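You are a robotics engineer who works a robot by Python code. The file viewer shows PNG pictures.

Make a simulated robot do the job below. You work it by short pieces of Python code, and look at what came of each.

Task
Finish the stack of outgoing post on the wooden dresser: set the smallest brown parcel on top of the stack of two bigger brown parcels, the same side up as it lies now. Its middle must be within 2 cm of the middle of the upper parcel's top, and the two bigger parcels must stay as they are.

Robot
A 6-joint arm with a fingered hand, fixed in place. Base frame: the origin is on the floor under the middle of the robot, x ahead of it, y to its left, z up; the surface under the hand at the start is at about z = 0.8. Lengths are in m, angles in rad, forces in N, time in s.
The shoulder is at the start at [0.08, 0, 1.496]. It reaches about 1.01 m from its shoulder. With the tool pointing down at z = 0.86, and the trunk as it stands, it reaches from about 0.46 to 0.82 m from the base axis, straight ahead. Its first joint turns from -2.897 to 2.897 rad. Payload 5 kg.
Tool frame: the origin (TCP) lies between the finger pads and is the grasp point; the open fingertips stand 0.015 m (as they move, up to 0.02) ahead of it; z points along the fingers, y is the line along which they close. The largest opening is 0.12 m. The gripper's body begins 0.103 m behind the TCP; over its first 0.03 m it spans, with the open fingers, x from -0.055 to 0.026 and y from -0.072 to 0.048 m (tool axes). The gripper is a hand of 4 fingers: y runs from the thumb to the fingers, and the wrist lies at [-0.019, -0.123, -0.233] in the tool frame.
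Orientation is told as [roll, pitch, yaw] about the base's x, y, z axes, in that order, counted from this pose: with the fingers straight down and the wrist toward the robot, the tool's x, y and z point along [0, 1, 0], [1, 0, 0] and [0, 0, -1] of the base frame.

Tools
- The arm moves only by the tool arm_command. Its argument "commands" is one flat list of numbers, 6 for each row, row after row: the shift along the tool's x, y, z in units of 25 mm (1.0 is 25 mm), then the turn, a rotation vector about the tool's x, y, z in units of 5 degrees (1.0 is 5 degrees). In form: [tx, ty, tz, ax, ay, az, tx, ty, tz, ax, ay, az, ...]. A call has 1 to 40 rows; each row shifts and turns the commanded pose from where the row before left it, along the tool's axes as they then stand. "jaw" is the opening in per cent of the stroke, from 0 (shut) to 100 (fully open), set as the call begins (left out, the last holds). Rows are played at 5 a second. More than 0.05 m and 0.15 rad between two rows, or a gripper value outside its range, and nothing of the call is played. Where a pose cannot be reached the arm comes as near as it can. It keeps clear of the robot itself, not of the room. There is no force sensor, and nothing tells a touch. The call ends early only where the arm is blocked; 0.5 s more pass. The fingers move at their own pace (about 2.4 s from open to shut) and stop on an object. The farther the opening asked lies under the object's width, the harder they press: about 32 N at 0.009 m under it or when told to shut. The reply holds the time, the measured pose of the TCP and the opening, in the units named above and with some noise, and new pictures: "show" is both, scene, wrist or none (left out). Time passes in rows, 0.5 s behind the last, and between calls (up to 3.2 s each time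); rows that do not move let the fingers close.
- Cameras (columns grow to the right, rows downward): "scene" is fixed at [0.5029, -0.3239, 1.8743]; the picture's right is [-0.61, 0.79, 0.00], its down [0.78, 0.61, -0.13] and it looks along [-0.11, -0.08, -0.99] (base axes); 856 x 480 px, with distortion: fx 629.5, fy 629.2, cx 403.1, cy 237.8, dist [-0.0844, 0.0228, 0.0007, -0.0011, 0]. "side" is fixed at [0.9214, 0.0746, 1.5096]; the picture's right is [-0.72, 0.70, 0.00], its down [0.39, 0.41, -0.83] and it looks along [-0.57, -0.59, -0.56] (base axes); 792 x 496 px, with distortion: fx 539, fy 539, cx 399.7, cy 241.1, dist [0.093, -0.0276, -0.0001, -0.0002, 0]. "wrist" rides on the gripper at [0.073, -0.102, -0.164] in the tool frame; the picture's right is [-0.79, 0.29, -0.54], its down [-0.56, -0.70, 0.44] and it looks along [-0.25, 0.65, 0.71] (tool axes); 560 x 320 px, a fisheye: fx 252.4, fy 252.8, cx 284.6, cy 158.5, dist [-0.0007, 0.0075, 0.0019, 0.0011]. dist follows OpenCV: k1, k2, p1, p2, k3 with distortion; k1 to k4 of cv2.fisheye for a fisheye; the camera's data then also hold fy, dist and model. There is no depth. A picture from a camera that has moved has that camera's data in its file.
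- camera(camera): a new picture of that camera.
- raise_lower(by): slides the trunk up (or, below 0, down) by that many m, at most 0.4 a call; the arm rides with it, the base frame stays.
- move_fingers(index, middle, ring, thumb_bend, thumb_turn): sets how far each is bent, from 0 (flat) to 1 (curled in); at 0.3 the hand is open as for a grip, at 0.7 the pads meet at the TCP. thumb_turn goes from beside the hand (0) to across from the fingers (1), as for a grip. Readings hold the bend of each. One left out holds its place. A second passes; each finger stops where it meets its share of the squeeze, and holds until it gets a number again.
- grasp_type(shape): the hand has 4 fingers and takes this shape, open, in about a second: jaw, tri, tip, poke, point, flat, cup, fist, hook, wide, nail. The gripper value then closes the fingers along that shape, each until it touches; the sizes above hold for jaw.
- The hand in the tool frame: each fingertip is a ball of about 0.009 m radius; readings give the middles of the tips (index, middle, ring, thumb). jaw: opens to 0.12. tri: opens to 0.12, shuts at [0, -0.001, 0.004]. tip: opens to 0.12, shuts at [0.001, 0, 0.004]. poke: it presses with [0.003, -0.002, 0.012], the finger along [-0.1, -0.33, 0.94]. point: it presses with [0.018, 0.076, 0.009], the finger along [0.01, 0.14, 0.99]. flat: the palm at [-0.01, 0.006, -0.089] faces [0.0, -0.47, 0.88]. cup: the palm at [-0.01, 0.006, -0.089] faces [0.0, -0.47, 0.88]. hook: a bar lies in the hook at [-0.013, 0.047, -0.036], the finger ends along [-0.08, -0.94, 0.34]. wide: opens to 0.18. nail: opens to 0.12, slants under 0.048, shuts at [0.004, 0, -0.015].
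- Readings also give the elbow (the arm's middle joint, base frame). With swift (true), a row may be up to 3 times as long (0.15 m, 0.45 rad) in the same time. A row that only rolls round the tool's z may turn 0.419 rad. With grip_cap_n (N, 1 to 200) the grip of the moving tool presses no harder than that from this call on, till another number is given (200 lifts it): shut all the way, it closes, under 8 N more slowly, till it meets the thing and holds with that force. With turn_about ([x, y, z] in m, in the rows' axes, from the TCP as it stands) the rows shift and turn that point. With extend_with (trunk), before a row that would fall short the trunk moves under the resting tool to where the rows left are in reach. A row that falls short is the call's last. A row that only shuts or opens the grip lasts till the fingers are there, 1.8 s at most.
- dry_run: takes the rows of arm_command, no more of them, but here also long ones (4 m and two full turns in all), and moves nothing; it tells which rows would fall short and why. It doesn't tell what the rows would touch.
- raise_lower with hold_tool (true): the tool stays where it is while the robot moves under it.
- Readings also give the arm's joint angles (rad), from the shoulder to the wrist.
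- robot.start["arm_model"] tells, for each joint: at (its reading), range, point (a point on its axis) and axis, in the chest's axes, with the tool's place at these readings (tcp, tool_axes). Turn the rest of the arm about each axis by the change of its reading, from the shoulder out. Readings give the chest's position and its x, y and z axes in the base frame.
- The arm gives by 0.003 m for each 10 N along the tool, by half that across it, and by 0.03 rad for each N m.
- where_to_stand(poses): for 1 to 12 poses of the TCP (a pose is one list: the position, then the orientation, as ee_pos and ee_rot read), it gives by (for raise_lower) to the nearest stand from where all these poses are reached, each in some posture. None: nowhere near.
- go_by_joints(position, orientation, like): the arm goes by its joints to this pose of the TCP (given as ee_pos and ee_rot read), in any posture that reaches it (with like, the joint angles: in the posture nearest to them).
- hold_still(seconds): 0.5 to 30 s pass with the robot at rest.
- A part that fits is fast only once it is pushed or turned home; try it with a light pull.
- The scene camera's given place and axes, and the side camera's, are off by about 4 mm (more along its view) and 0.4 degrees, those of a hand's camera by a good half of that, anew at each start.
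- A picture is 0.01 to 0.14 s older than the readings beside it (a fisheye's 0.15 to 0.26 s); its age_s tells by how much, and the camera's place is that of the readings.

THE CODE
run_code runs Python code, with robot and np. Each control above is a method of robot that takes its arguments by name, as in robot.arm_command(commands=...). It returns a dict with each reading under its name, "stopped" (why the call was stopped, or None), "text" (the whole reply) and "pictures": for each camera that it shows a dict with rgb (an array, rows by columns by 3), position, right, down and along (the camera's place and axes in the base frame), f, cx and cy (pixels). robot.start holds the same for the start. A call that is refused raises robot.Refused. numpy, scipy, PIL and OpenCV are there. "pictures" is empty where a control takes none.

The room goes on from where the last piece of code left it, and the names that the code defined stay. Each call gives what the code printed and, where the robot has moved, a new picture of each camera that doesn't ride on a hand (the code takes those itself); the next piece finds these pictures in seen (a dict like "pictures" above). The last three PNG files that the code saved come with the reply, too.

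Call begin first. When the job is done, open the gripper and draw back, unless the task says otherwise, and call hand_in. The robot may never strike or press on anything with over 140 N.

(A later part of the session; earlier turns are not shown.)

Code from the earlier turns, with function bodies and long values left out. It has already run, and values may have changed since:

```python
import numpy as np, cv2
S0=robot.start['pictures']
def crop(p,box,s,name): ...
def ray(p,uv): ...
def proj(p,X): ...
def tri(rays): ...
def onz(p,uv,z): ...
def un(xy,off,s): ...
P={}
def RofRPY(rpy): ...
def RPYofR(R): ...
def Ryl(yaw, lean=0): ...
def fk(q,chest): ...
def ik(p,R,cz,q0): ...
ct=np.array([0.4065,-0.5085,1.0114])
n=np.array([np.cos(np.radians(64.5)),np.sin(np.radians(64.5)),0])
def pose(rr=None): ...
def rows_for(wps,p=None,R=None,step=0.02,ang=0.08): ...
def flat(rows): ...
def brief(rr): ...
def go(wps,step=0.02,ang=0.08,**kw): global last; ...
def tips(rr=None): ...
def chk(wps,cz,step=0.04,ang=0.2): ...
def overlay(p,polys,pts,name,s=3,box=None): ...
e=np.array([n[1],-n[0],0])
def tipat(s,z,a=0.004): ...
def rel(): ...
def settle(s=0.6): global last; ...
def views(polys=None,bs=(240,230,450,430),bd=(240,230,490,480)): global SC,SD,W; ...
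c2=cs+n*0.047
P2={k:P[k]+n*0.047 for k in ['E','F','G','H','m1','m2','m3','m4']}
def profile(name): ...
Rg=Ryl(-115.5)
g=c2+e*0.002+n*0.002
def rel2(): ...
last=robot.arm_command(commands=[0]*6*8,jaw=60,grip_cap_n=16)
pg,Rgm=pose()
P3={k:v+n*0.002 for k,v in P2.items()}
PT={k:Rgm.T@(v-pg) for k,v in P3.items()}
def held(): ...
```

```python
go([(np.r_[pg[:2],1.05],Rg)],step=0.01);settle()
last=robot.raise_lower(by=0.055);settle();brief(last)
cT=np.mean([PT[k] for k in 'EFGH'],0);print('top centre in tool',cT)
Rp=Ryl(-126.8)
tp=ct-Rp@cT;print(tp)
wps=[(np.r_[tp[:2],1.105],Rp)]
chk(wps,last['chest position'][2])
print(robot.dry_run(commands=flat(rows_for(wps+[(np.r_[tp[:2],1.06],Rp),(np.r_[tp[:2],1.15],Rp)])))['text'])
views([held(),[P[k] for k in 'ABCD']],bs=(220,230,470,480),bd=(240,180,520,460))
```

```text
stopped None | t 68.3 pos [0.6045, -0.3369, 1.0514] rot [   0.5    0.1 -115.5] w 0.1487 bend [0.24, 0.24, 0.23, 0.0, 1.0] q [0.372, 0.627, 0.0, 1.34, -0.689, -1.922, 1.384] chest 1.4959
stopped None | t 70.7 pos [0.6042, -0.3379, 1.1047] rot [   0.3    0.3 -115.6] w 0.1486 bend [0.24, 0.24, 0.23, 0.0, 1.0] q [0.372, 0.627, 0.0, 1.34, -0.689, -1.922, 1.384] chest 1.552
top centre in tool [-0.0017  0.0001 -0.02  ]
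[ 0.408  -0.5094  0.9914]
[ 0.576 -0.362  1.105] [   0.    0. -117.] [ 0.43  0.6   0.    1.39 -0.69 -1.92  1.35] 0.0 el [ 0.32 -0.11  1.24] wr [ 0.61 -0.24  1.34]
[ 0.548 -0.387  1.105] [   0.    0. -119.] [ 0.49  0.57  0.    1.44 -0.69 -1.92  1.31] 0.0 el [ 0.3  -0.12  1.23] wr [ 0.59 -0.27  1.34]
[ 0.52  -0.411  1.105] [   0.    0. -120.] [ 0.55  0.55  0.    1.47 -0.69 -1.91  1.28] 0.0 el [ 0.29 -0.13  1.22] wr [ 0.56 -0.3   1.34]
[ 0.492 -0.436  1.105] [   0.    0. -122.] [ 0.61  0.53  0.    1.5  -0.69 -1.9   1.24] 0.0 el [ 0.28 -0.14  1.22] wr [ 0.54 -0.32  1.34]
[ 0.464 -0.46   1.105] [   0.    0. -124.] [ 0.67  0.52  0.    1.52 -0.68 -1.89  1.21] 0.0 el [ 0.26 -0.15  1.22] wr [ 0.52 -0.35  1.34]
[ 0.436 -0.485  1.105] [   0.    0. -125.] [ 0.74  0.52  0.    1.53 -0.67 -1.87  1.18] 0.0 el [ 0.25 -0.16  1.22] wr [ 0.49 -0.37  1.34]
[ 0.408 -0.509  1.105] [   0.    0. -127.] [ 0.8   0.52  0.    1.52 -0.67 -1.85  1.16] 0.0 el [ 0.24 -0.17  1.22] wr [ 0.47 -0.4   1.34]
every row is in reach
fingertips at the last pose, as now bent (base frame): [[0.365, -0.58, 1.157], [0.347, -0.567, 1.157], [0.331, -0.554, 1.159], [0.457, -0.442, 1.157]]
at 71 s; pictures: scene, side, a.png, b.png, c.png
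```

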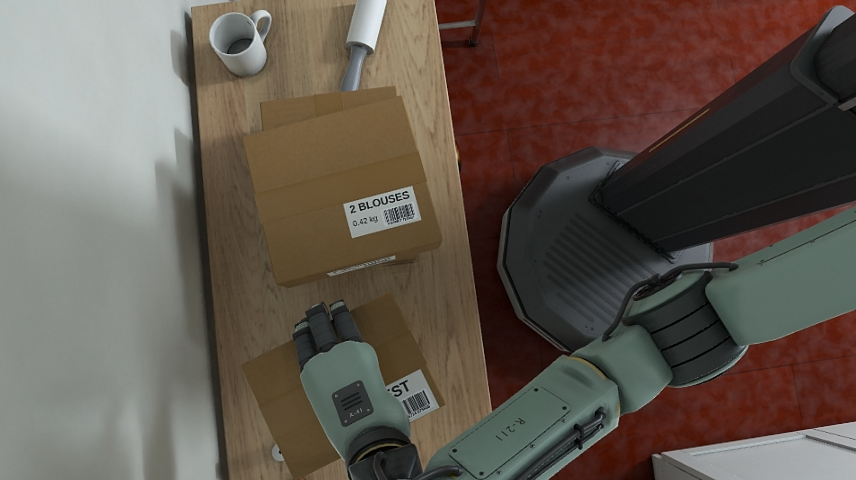

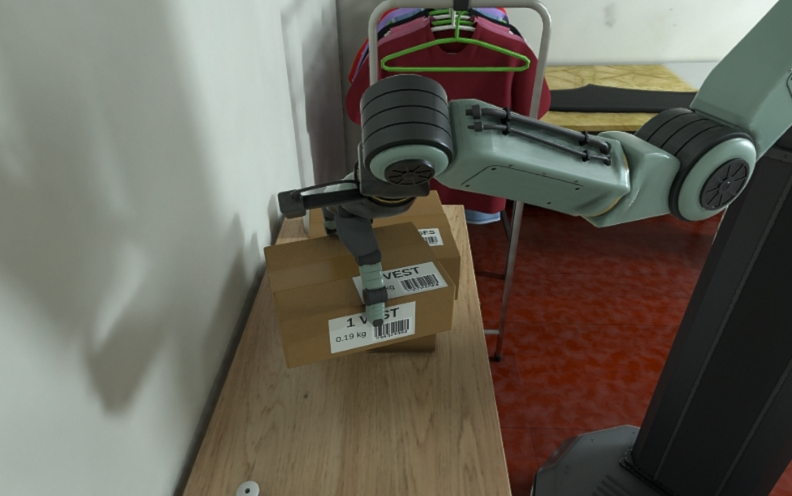

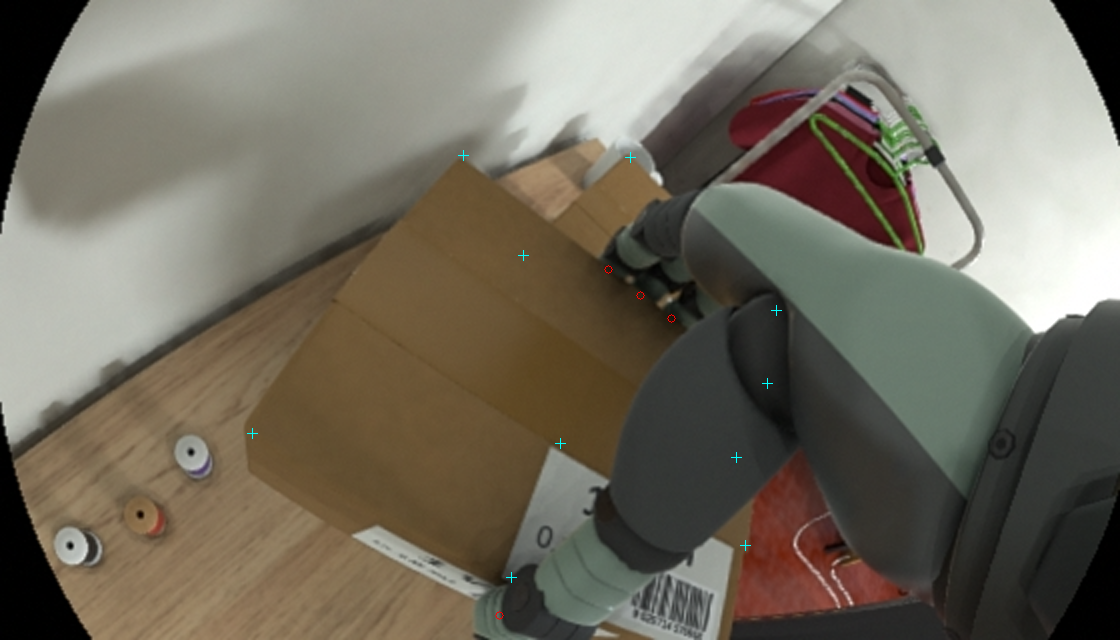

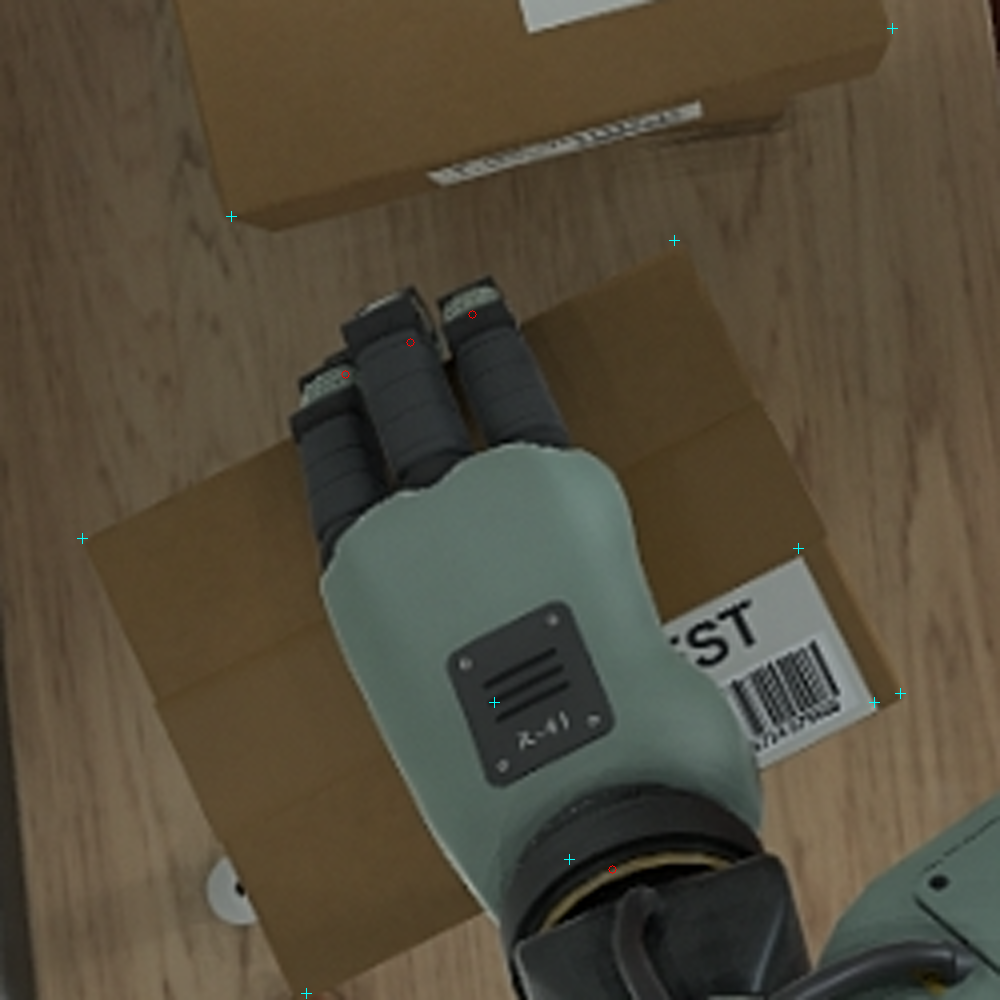

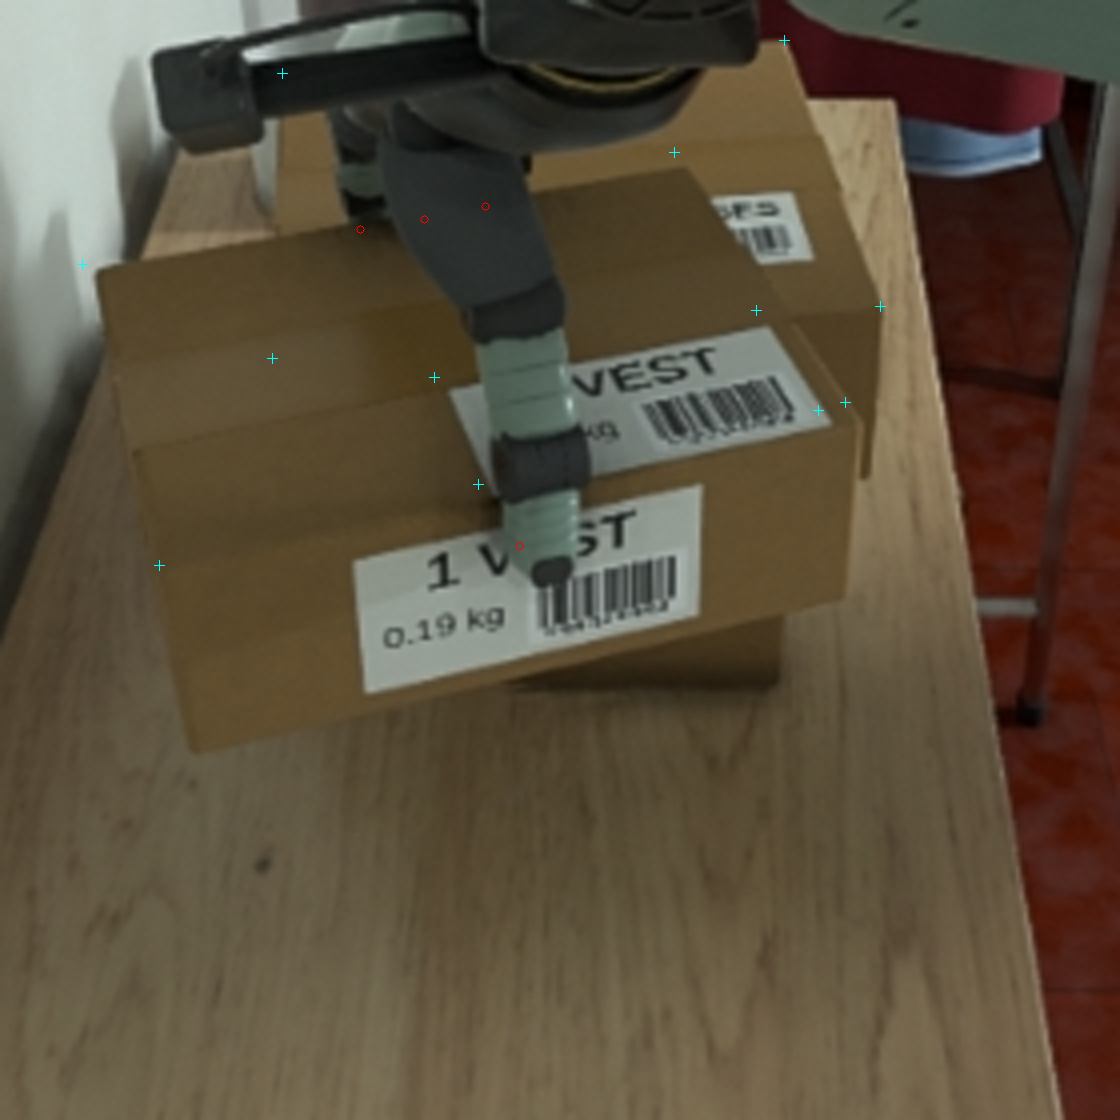

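```python
go([(np.r_[tp[:2],1.105],Rp)],step=0.012,ang=0.03);settle()
go([(np.r_[tp[:2],1.082],Rp)],step=0.005);settle();brief(last)
views([held(),[P[k] for k in 'ABCD']],bs=(230,70,470,310),bd=(270,110,490,360))
```

```text
stopped None | t 75.4 pos [0.4066, -0.5081, 1.1052] rot [  -0.1    0.1 -126.6] w 0.1487 bend [0.24, 0.24, 0.23, 0.0, 1.0] q [0.803, 0.517, 0.0, 1.534, -0.668, -1.859, 1.147] chest 1.5518
stopped None | t 77.3 pos [0.4075, -0.5113, 1.084] rot [  -0.1    0.  -126.6] w 0.1487 bend [0.24, 0.24, 0.23, 0.0, 1.0] q [0.803, 0.503, 0.0, 1.494, -0.66, -1.813, 1.182] chest 1.5517
stopped None | t 77.9 pos [0.4072, -0.5105, 1.0834] rot [  -0.1    0.  -126.6] w 0.1488 bend [0.24, 0.24, 0.23, 0.0, 1.0] q [0.803, 0.503, 0.0, 1.491, -0.66, -1.812, 1.183] chest 1.5518
at 78 s; pictures: scene, side, a.png, b.png, c.png
```

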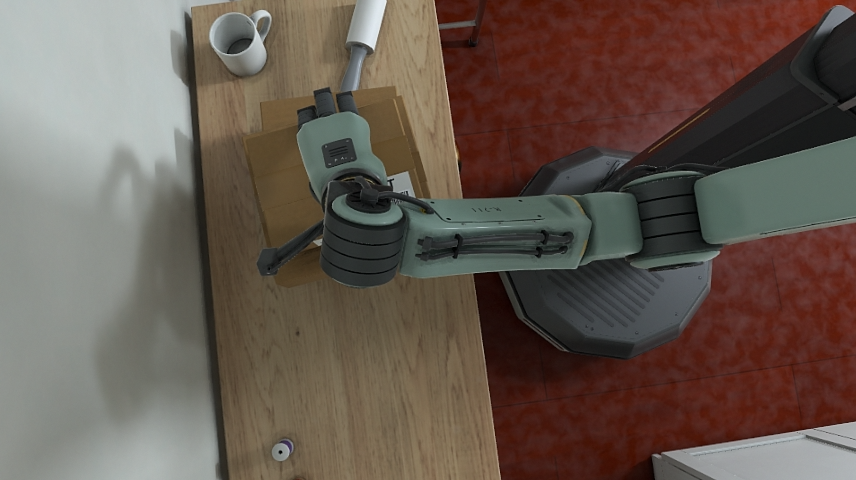

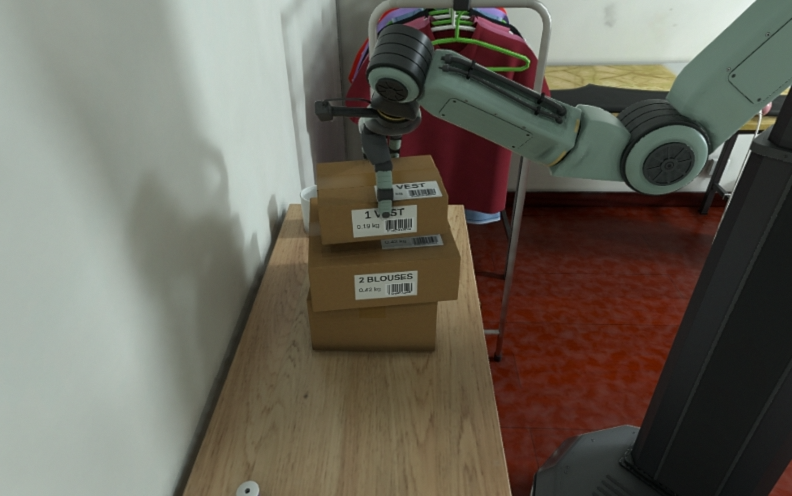

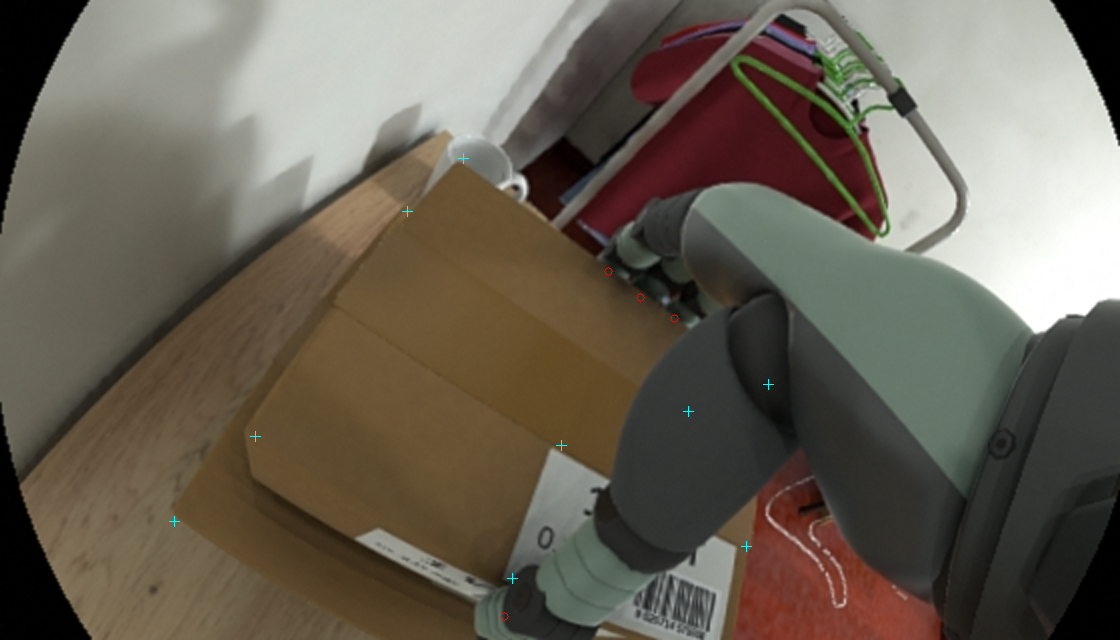

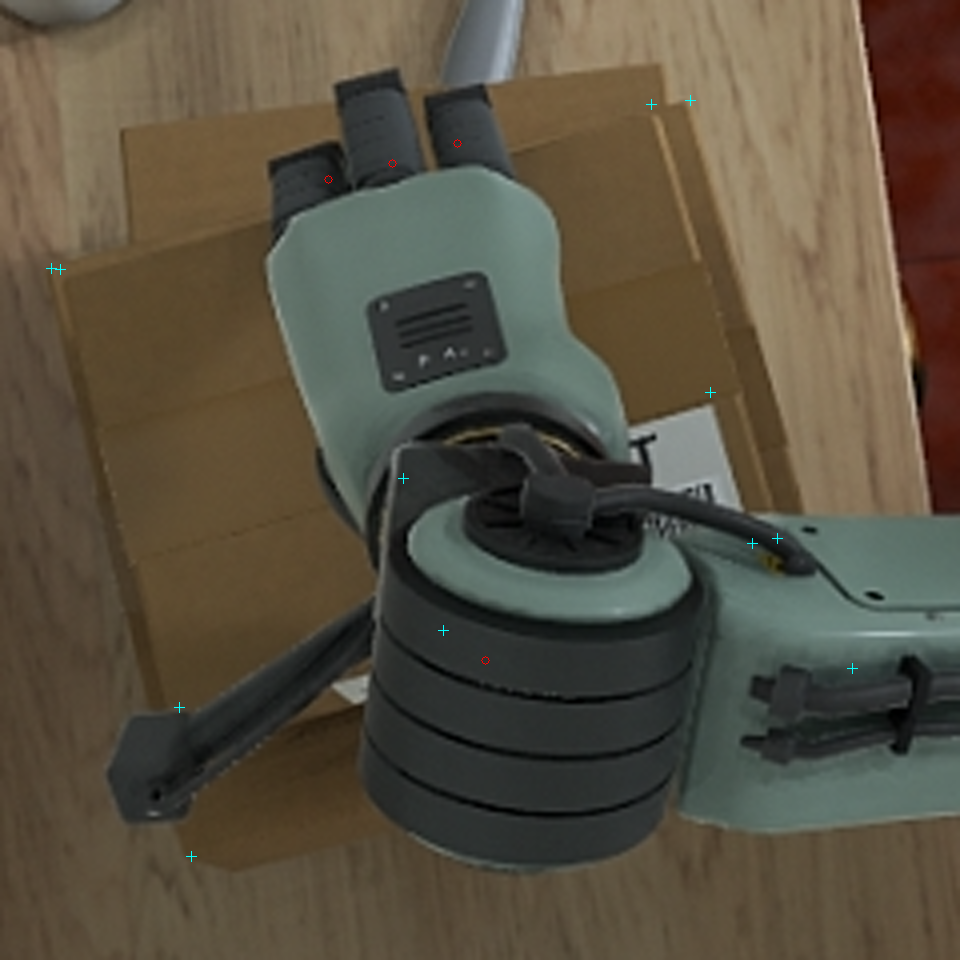

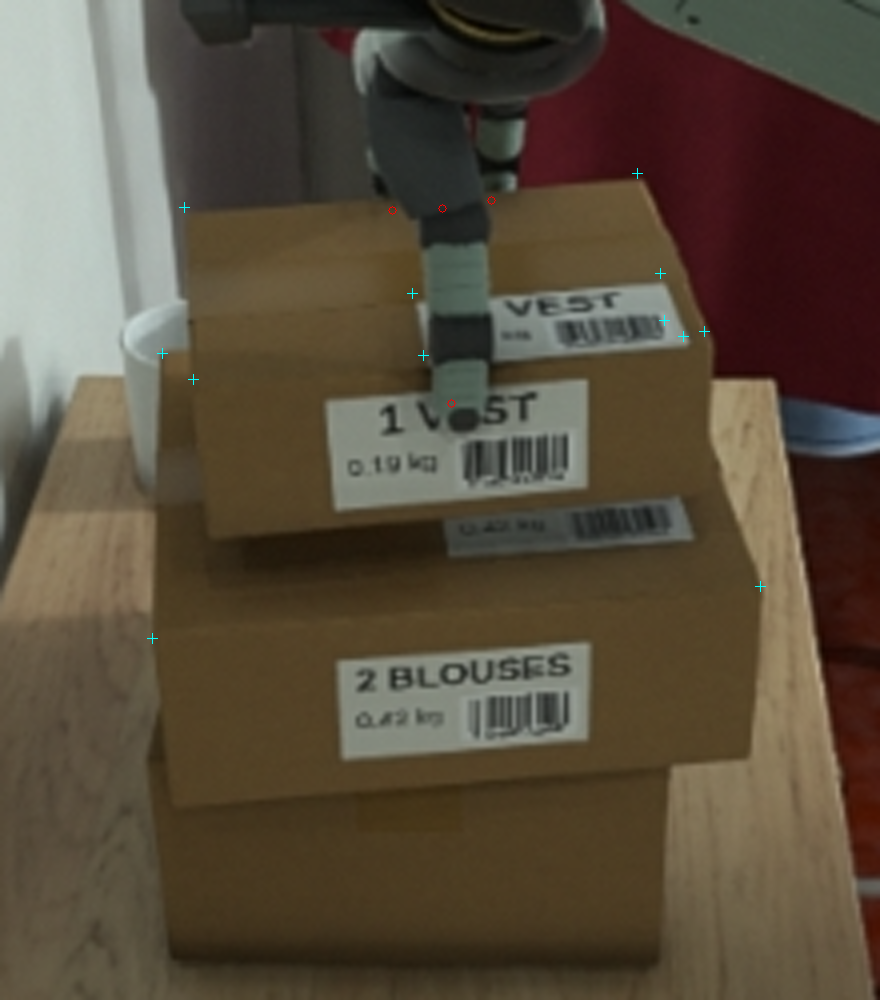

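```python
Q={}
for k,a,b in (('E',(66,279),(188,213)),('F',(653,113),(643,179)),('m2',(711,406),(667,283))):
    Q[k],er=tri([ray(SC,un(a,(230,70),4)),ray(SD,un(b,(270,110),4))])
H_=dict(zip(PT,held()))
d=np.mean([Q[k]-H_[k] for k in Q],0);print([Q[k]-H_[k] for k in Q])
cc=np.mean([H_[k] for k in 'EFGH'],0)+d;print('centre',cc,'off',cc-ct)
for k,xy in (('H',(211,539)),('G',(707,493))):
    o,dd=ray(SD,un(xy,(270,110),4));X=H_[k]+d
    t=((X-o)[:2]@dd[:2])/(dd[:2]@dd[:2]);print(k,'bottom',o+t*dd,'top',X)
```

```text
[array([ 0.0009,  0.0033, -0.0012]), array([ 0.0008,  0.0029, -0.0015]), array([ 0.0018,  0.0037, -0.0022])]
centre [ 0.407  -0.5063  1.1018] off [0.0005 0.0022 0.0904]
H bottom [ 0.5279 -0.5044  1.0314] top [ 0.5277 -0.5042  1.0996]
G bottom [ 0.371  -0.3871  1.0364] top [ 0.373  -0.3894  1.1059]
at 78 s; pictures: none, as the robot has not moved
```

```python
xy=np.array([0.4070,-0.5118])
go([(np.r_[xy,1.068],Rp)],step=0.003);settle();brief(last)
def sideshot(name):
    p=robot.camera(camera='side')['pictures']['side'];crop(p,(295,150,475,320),5,name);return p
sA=sideshot('a.png')
go([(np.r_[xy,1.0635],Rp)],step=0.0015);settle();brief(last);print(last['fingertips'])
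sB=sideshot('b.png')
go([(np.r_[xy,1.0605],Rp)],step=0.0015);settle();brief(last);print(last['fingertips'])
sC=sideshot('c.png')
def shift(a,b,box):
    A=cv2.cvtColor(a['rgb'],cv2.COLOR_RGB2GRAY).astype(np.float32);B=cv2.cvtColor(b['rgb'],cv2.COLOR_RGB2GRAY).astype(np.float32)
    x0,y0,x1,y1=box;T=A[y0:y1,x0:x1]
    r_=cv2.matchTemplate(B[y0-15:y1+15,x0-15:x1+15],T,cv2.TM_CCOEFF_NORMED);_,_,_,l=cv2.minMaxLoc(r_)
    M=np.array([[1,0,x0+l[0]-15],[0,1,y0+l[1]-15]],np.float32)
    _,M=cv2.findTransformECC(T,B,M,cv2.MOTION_TRANSLATION,(3,100,1e-5),None,1)
    return M[:,2]-[x0,y0]
for s in (sA,sB,sC): print('vest label',shift(SD,s,(348,218,420,240)),'blouses label',shift(SD,s,(350,268,422,304)))
```

```text
stopped None | t 79.4 pos [0.4067, -0.5116, 1.0672] rot [  -0.3   -0.1 -127. ] w 0.1492 bend [0.24, 0.24, 0.23, 0.0, 1.0] q [0.803, 0.496, 0.0, 1.452, -0.654, -1.782, 1.216] chest 1.5518
stopped None | t 80.0 pos [0.407, -0.5119, 1.0674] rot [  -0.1    0.  -127.2] w 0.1492 bend [0.24, 0.24, 0.23, 0.0, 1.0] q [0.803, 0.497, 0.0, 1.452, -0.654, -1.782, 1.218] chest 1.5518
stopped None | t 80.9 pos [0.4075, -0.5123, 1.0633] rot [   0.4   -0.2 -126.6] w 0.1492 bend [0.24, 0.24, 0.23, 0.0, 1.0] q [0.803, 0.487, 0.0, 1.457, -0.653, -1.766, 1.22] chest 1.5506
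stopped None | t 81.5 pos [0.4077, -0.5124, 1.0633] rot [   0.4   -0.2 -126.6] w 0.1492 bend [0.24, 0.24, 0.23, 0.0, 1.0] q [0.803, 0.487, 0.0, 1.457, -0.653, -1.766, 1.22] chest 1.5506
[[0.0077, 0.0833, -0.0058], [-0.014, 0.083, -0.0053], [-0.0358, 0.0828, -0.008], [0.0004, -0.0832, -0.006]]
stopped None | t 82.0 pos [0.4077, -0.5126, 1.0629] rot [   0.    -0.2 -126.6] w 0.1493 bend [0.24, 0.24, 0.23, 0.0, 1.0] q [0.805, 0.49, 0.0, 1.447, -0.653, -1.766, 1.218] chest 1.5507
stopped None | t 82.6 pos [0.4077, -0.5125, 1.063] rot [   0.    -0.2 -126.6] w 0.1493 bend [0.24, 0.24, 0.23, 0.0, 1.0] q [0.805, 0.49, 0.0, 1.449, -0.653, -1.766, 1.218] chest 1.5506
[[0.0085, 0.0823, -0.0061], [-0.014, 0.083, -0.0053], [-0.0358, 0.0828, -0.008], [0.0004, -0.0832, -0.006]]
vest label [-1.5316  8.3167] blouses label [ 0.0031 -0.0011]
vest label [-1.3987 10.0317] blouses label [-0.0161  0.0018]
vest label [-1.6397 10.1046] blouses label [-0.0234  0.0031]
at 83 s; pictures: scene, side, a.png, b.png, c.png
```

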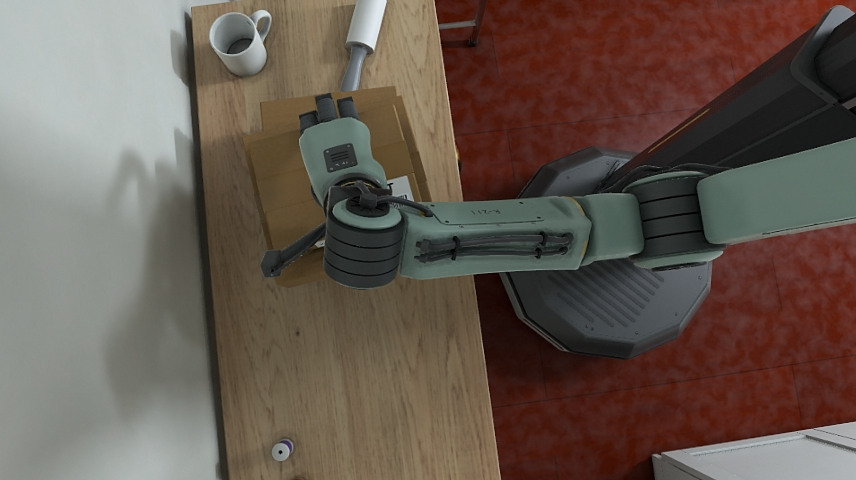

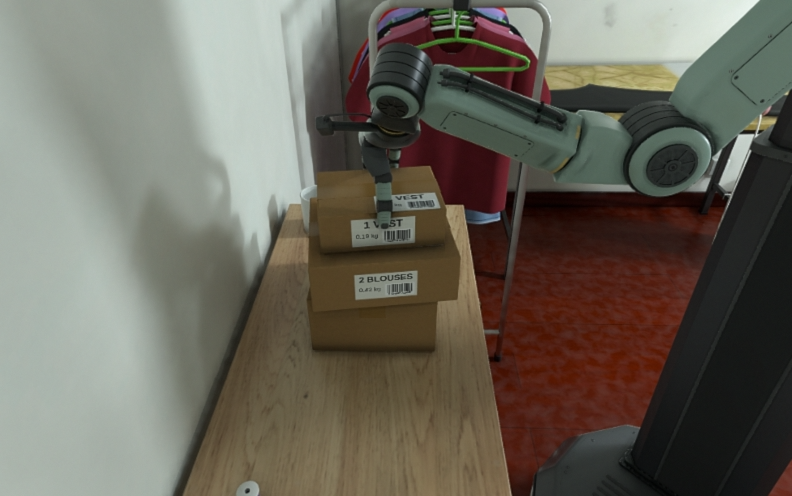

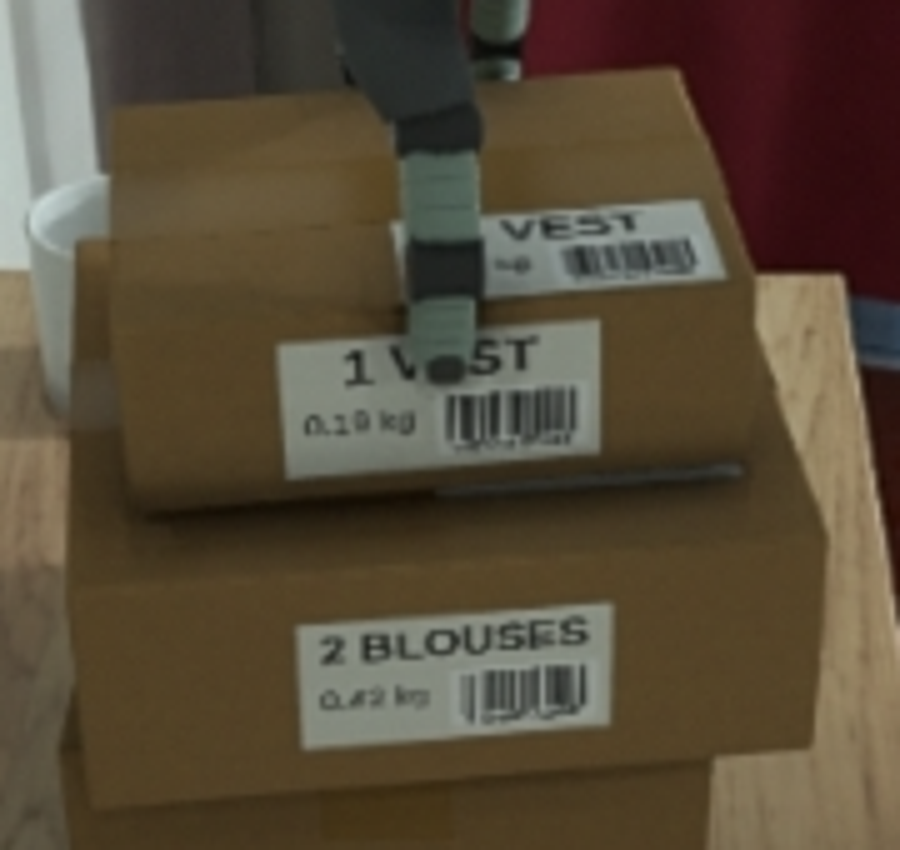

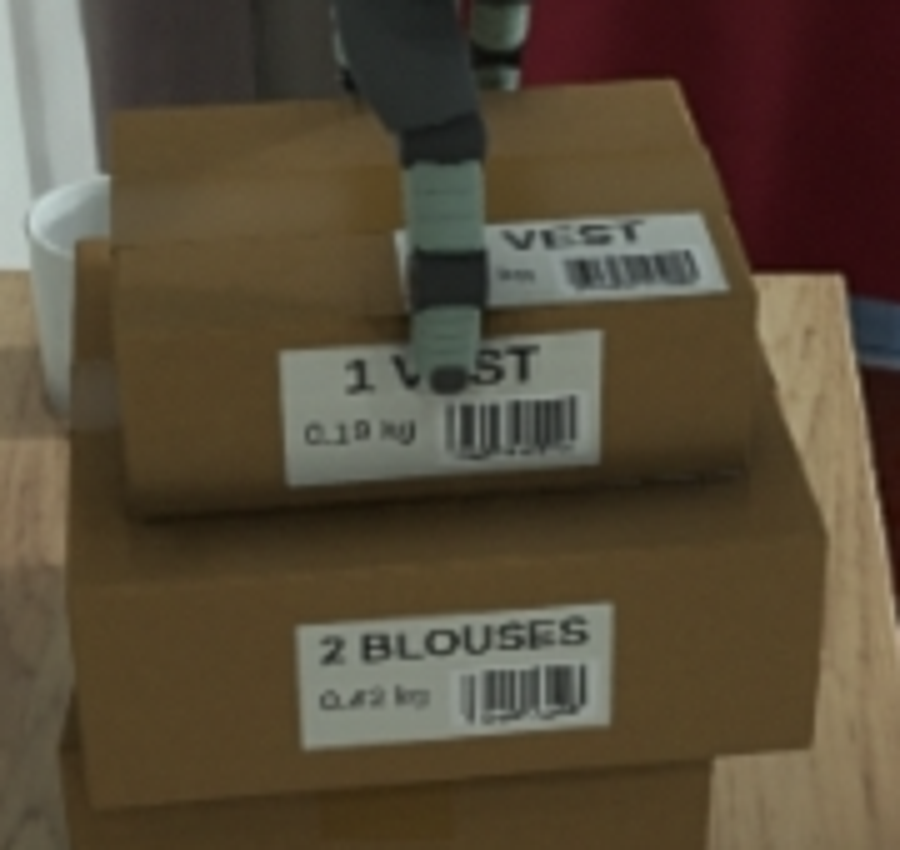

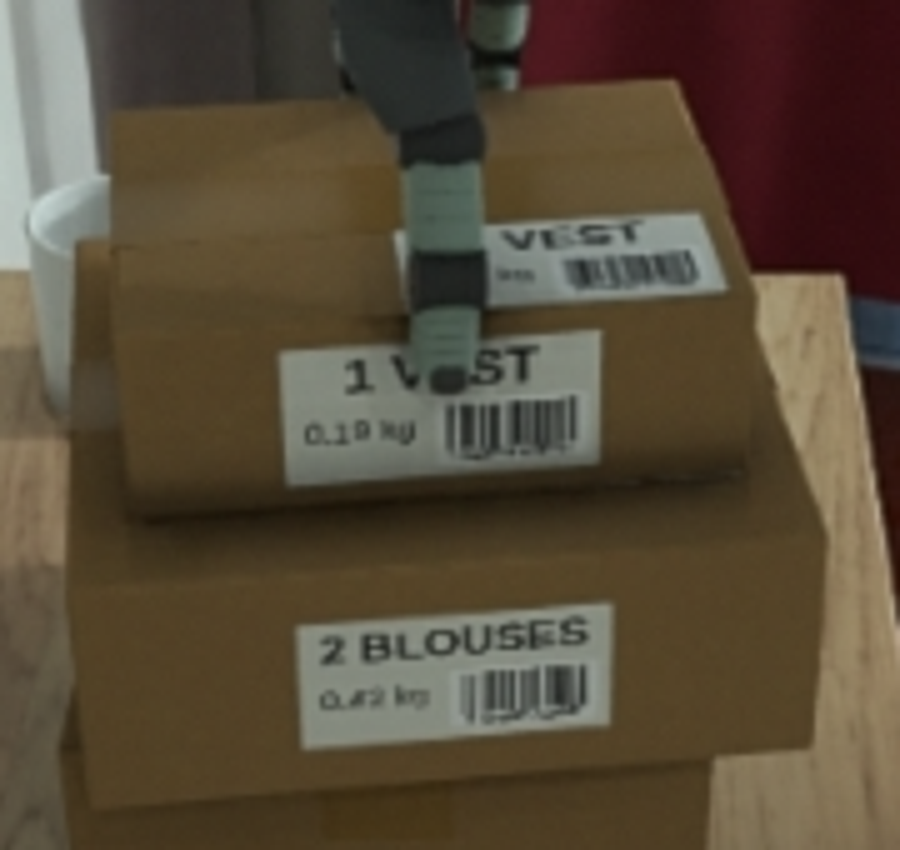

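```python
last=robot.arm_command(commands=[0,0,-0.08,0,0,0]);brief(last)
last=robot.arm_command(commands=[0]*6*4,jaw=88);settle();brief(last);print(last['fingertips'])
last=robot.arm_command(commands=[0,0,-0.1,0,0,0]*3,jaw=92);settle();brief(last)
p,R=pose()
go([(p+[0,0,0.03],Rp)],step=0.004,jaw=96)
go([(p+[0,0,0.08],Rp)],step=0.012);settle()
sD=sideshot('a.png');print('vest label',shift(sC,sD,(348,228,420,250)),'blouses label',shift(S0['side'],sD,(350,268,422,304)))
```

```text
stopped None | t 83.1 pos [0.4071, -0.5123, 1.0631] rot [  -0.1   -0.1 -126.6] w 0.1492 bend [0.24, 0.24, 0.23, 0.0, 1.0] q [0.805, 0.489, 0.0, 1.454, -0.653, -1.77, 1.215] chest 1.5505
stopped None | t 85.5 pos [0.4068, -0.5115, 1.063] rot [  -0.2    0.1 -126.6] w 0.1579 bend [0.22, 0.22, 0.2, 0.0, 1.0] q [0.808, 0.49, 0.0, 1.45, -0.649, -1.77, 1.215] chest 1.5506
[[0.0087, 0.0874, -0.0087], [-0.0134, 0.0872, -0.008], [-0.0349, 0.088, -0.0113], [-0.0012, -0.088, -0.0085]]
stopped None | t 87.0 pos [0.4083, -0.5109, 1.0702] rot [  -0.2    0.1 -126.6] w 0.1658 bend [0.19, 0.2, 0.17, 0.0, 1.0] q [0.806, 0.496, 0.0, 1.461, -0.651, -1.785, 1.206] chest 1.5506
stopped None | t 88.9 pos [0.4083, -0.5122, 1.1] rot [  -0.1    0.1 -126.6] w 0.1739 bend [0.17, 0.18, 0.15, 0.0, 1.0] q [0.806, 0.52, 0.0, 1.513, -0.663, -1.843, 1.159] chest 1.5506
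stopped None | t 90.3 pos [0.408, -0.5102, 1.1511] rot [   0.1    0.2 -127.1] w 0.1739 bend [0.17, 0.17, 0.15, 0.0, 1.0] q [0.805, 0.569, 0.0, 1.59, -0.691, -1.944, 1.082] chest 1.5505
vest label [ 0.1809 -0.9652] blouses label [-0.0161 -0.0803]
at 91 s; pictures: scene, side, a.png
```

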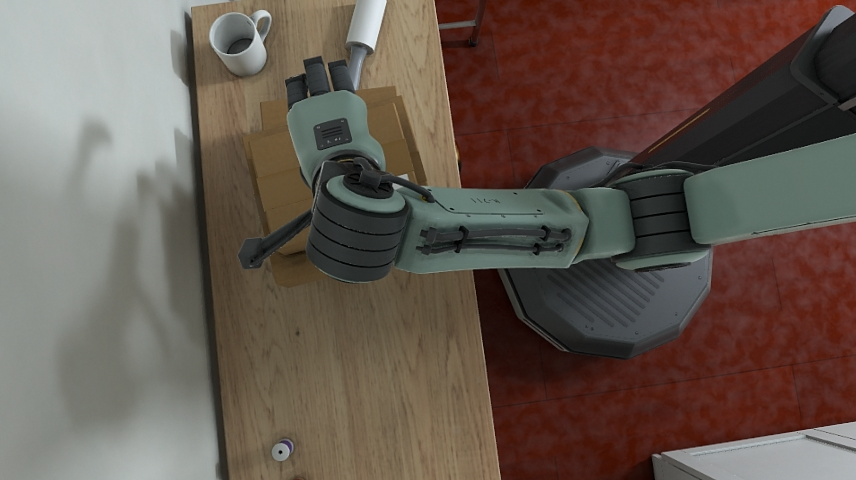

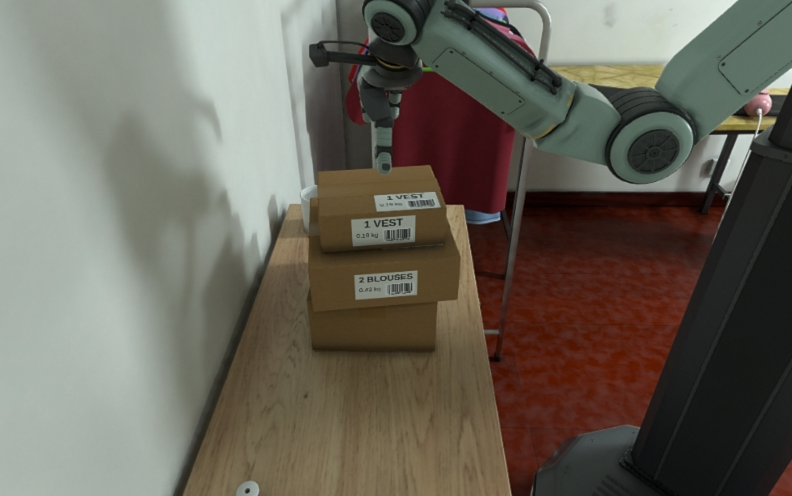

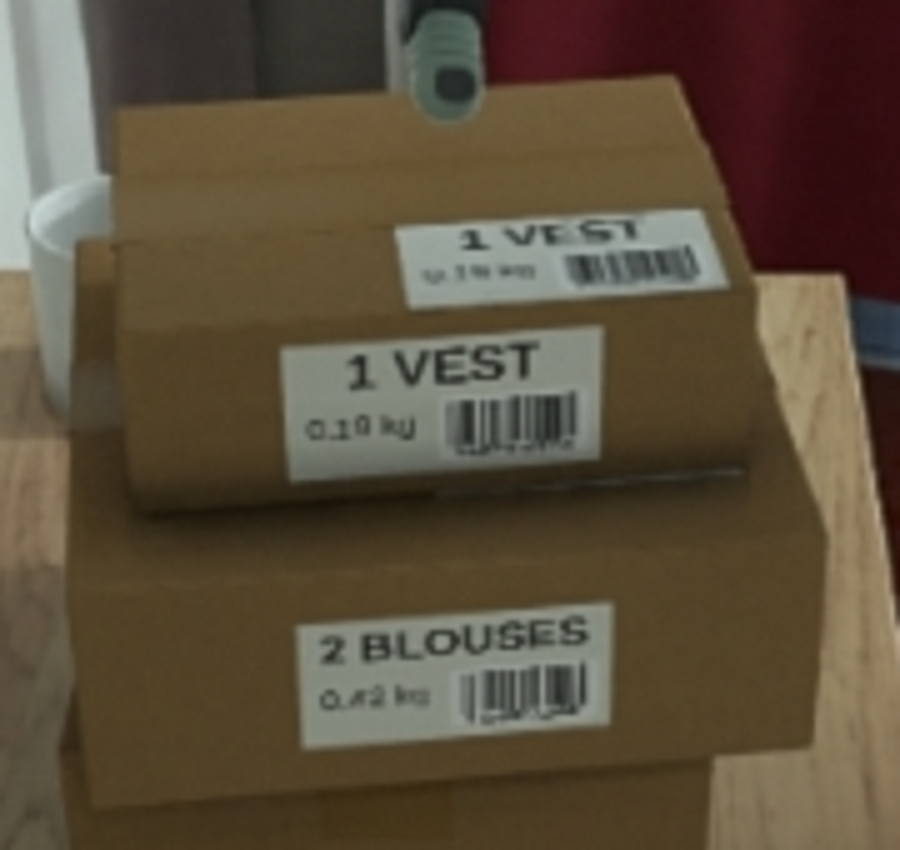

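```python
wps=[(np.r_[0.50,-0.36,1.17],Ryl(-95)),(np.r_[0.62,-0.20,1.20],Ryl(-45))]
chk(wps,last['chest position'][2])
t=robot.dry_run(commands=flat(rows_for(wps)))['text'];print(t)
if 'every row is in reach' in t:
    go(wps,jaw=100);settle(1.5)
SC=robot.camera(camera='scene')['pictures']['scene'];SD=robot.camera(camera='side')['pictures']['side']
crop(SC,(230,70,470,310),4,'a.png');crop(SD,(270,130,490,370),4,'b.png')
```

```text
[ 0.426 -0.48   1.154] [  -0.    0. -121.] [ 0.75  0.53  0.    1.67 -0.68 -1.95  1.01] 0.0 el [ 0.25 -0.16  1.22] wr [ 0.47 -0.36  1.39]
[ 0.445 -0.45   1.158] [  -0.    0. -114.] [ 0.69  0.49  0.    1.75 -0.67 -1.95  0.95] 0.0 el [ 0.25 -0.14  1.21] wr [ 0.48 -0.33  1.39]
[ 0.463 -0.42   1.162] [  -0.    0. -108.] [ 0.64  0.46  0.    1.81 -0.66 -1.95  0.89] 0.0 el [ 0.25 -0.13  1.2 ] wr [ 0.48 -0.3   1.4 ]
[ 0.482 -0.39   1.166] [  -0.    0. -101.] [ 0.58  0.44  0.    1.87 -0.65 -1.95  0.83] 0.0 el [ 0.25 -0.11  1.2 ] wr [ 0.49 -0.27  1.4 ]
[ 0.5  -0.36  1.17] [  0.   0. -95.] [ 0.52  0.42  0.    1.91 -0.63 -1.95  0.78] 0.0 el [ 0.26 -0.1   1.2 ] wr [ 0.49 -0.24  1.4 ]
[ 0.52  -0.333  1.175] [  0.   0. -87.] [ 0.47  0.41  0.    1.95 -0.59 -1.93  0.7 ] 0.0 el [ 0.26 -0.09  1.19] wr [ 0.49 -0.21  1.41]
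[ 0.54  -0.307  1.18 ] [  0.   0. -78.] [ 0.43  0.41  0.    1.98 -0.54 -1.91  0.63] 0.0 el [ 0.26 -0.08  1.19] wr [ 0.5  -0.19  1.41]
[ 0.56  -0.28   1.185] [  0.   0. -70.] [ 0.39  0.41  0.    2.   -0.49 -1.9   0.55] 0.0 el [ 0.26 -0.07  1.19] wr [ 0.5  -0.17  1.42]
[ 0.58  -0.253  1.19 ] [  0.   0. -62.] [ 0.35  0.41  0.    2.01 -0.43 -1.88  0.48] 0.0 el [ 0.27 -0.07  1.19] wr [ 0.5  -0.15  1.42]
[ 0.6   -0.227  1.195] [  0.   0. -53.] [ 0.31  0.42  0.    2.01 -0.37 -1.86  0.4 ] 0.0 el [ 0.27 -0.06  1.2 ] wr [ 0.51 -0.14  1.43]
[ 0.62 -0.2   1.2 ] [  0.   0. -45.] [ 0.28  0.44  0.    2.   -0.31 -1.84  0.33] 0.0 el [ 0.28 -0.06  1.2 ] wr [ 0.52 -0.13  1.43]
every row is in reach
fingertips at the last pose, as now bent (base frame): [[0.693, -0.262, 1.214], [0.678, -0.278, 1.213], [0.663, -0.293, 1.217], [0.552, -0.133, 1.215]]
stopped None | t 95.4 pos [0.6199, -0.2006, 1.1996] rot [  0.   -0.2 -45. ] w 0.1793 bend [0.14, 0.16, 0.12, 0.0, 1.0] q [0.278, 0.436, 0.0, 1.998, -0.309, -1.838, 0.333] chest 1.5506
at 97 s; pictures: scene, side, a.png, b.png
```

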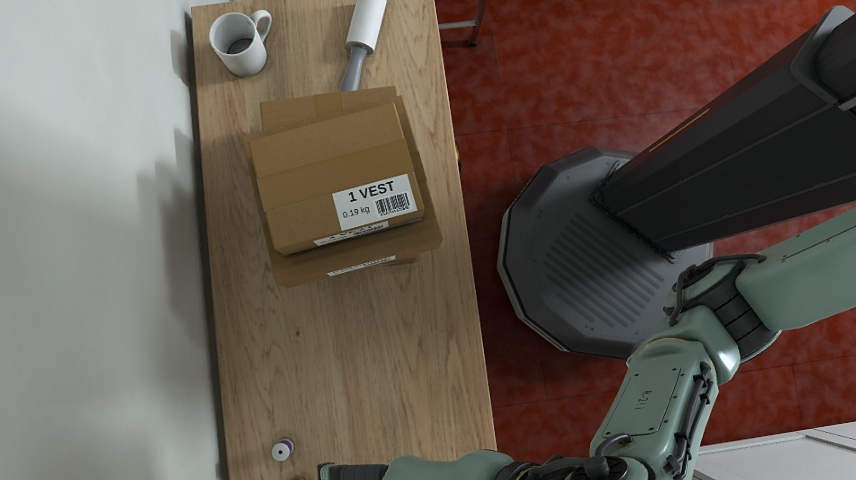

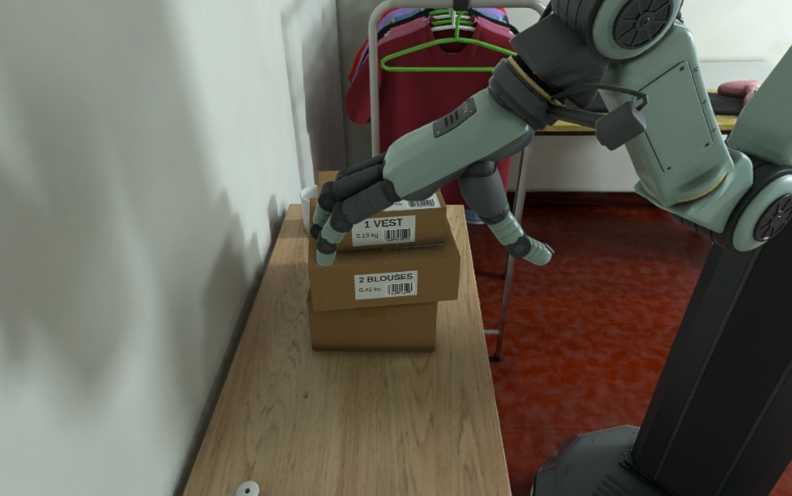

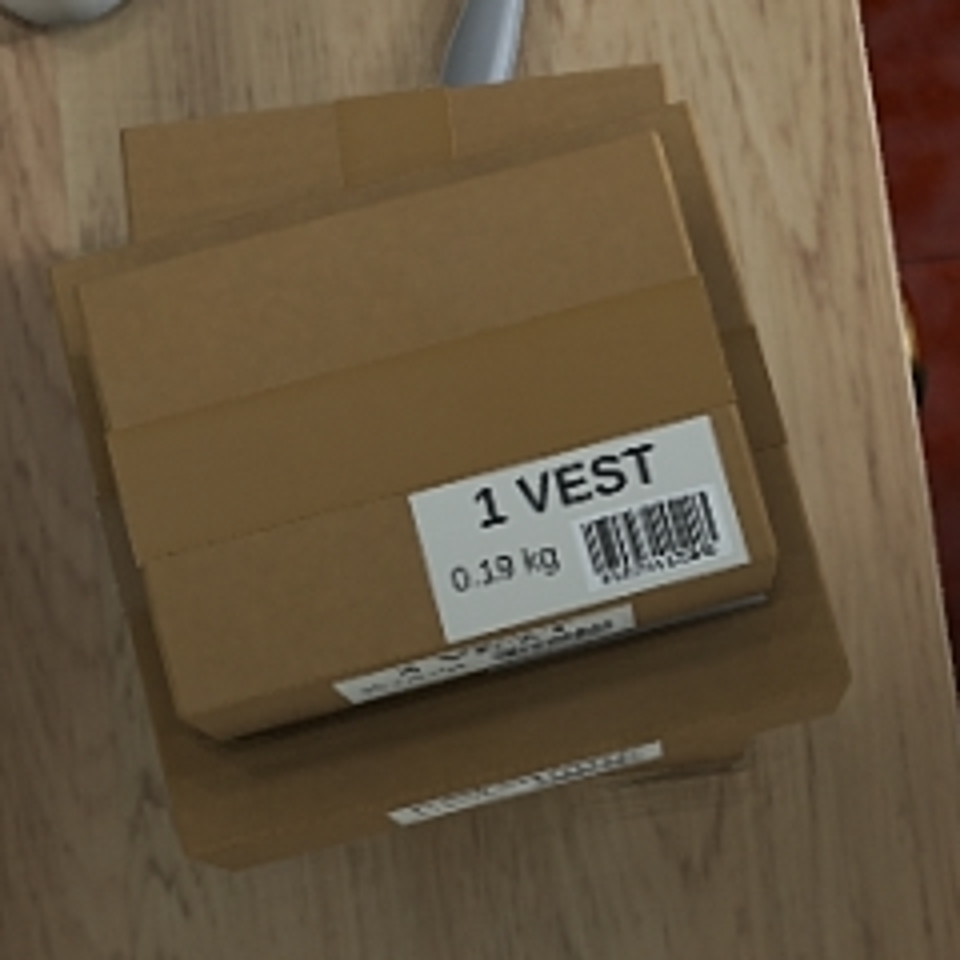

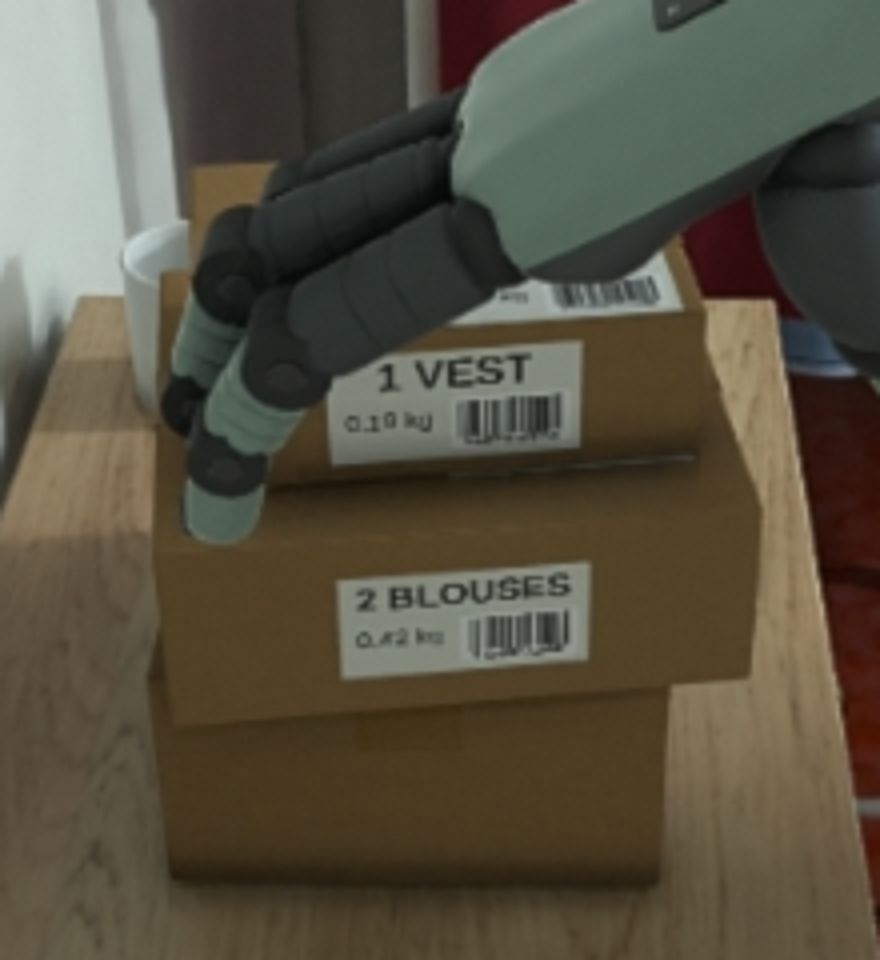

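```python
Q=[]
for a,b in (((79,286),(118,109)),((652,129),(673,74)),((774,553),(754,283)),((180,718),(127,331))):
    X,er=tri([ray(SC,un(a,(230,70),4)),ray(sD,un(b,(295,150),5))]);Q.append(X);print(X,np.round(er,4))
print('offset from middle of upper parcel top',np.mean(Q,0)-ct)
print('vest since release',shift(sD,SD,(365,226,420,250)))
for nm,cam,A,box in (('upper','side',SD,(350,268,422,304)),('lower','side',SD,(400,320,450,360)),('lower','scene',SC,(330,76,405,100)),('mug','scene',SC,(205,16,275,80)),('spool','scene',SC,(268,434,298,464))):
    try: print(nm,cam,shift(S0[cam],A,box))
    except Exception as ex: print(nm,'n/a',str(ex)[:60])
```

```text
[ 0.4397 -0.6258  1.0817] [0.0006 0.0006]
[ 0.2837 -0.5099  1.0827] [0.0007 0.0007]
[ 0.3719 -0.3922  1.0837] [0.0006 0.0006]
[ 0.5277 -0.5079  1.0822] [0.0025 0.0025]
offset from middle of upper parcel top [-0.0008 -0.0004  0.0712]
vest since release [-0.0054 -0.0061]
upper side [-0.0203 -0.0787]
lower side [0.1743 0.2715]
lower scene [ 0.017  -0.0477]
mug scene [-0.499  -0.0751]
spool scene [-0.0027 -0.0123]
at 97 s; pictures: none, as the robot has not moved
```

Request:
hand_in()

```text
Handed in.
```

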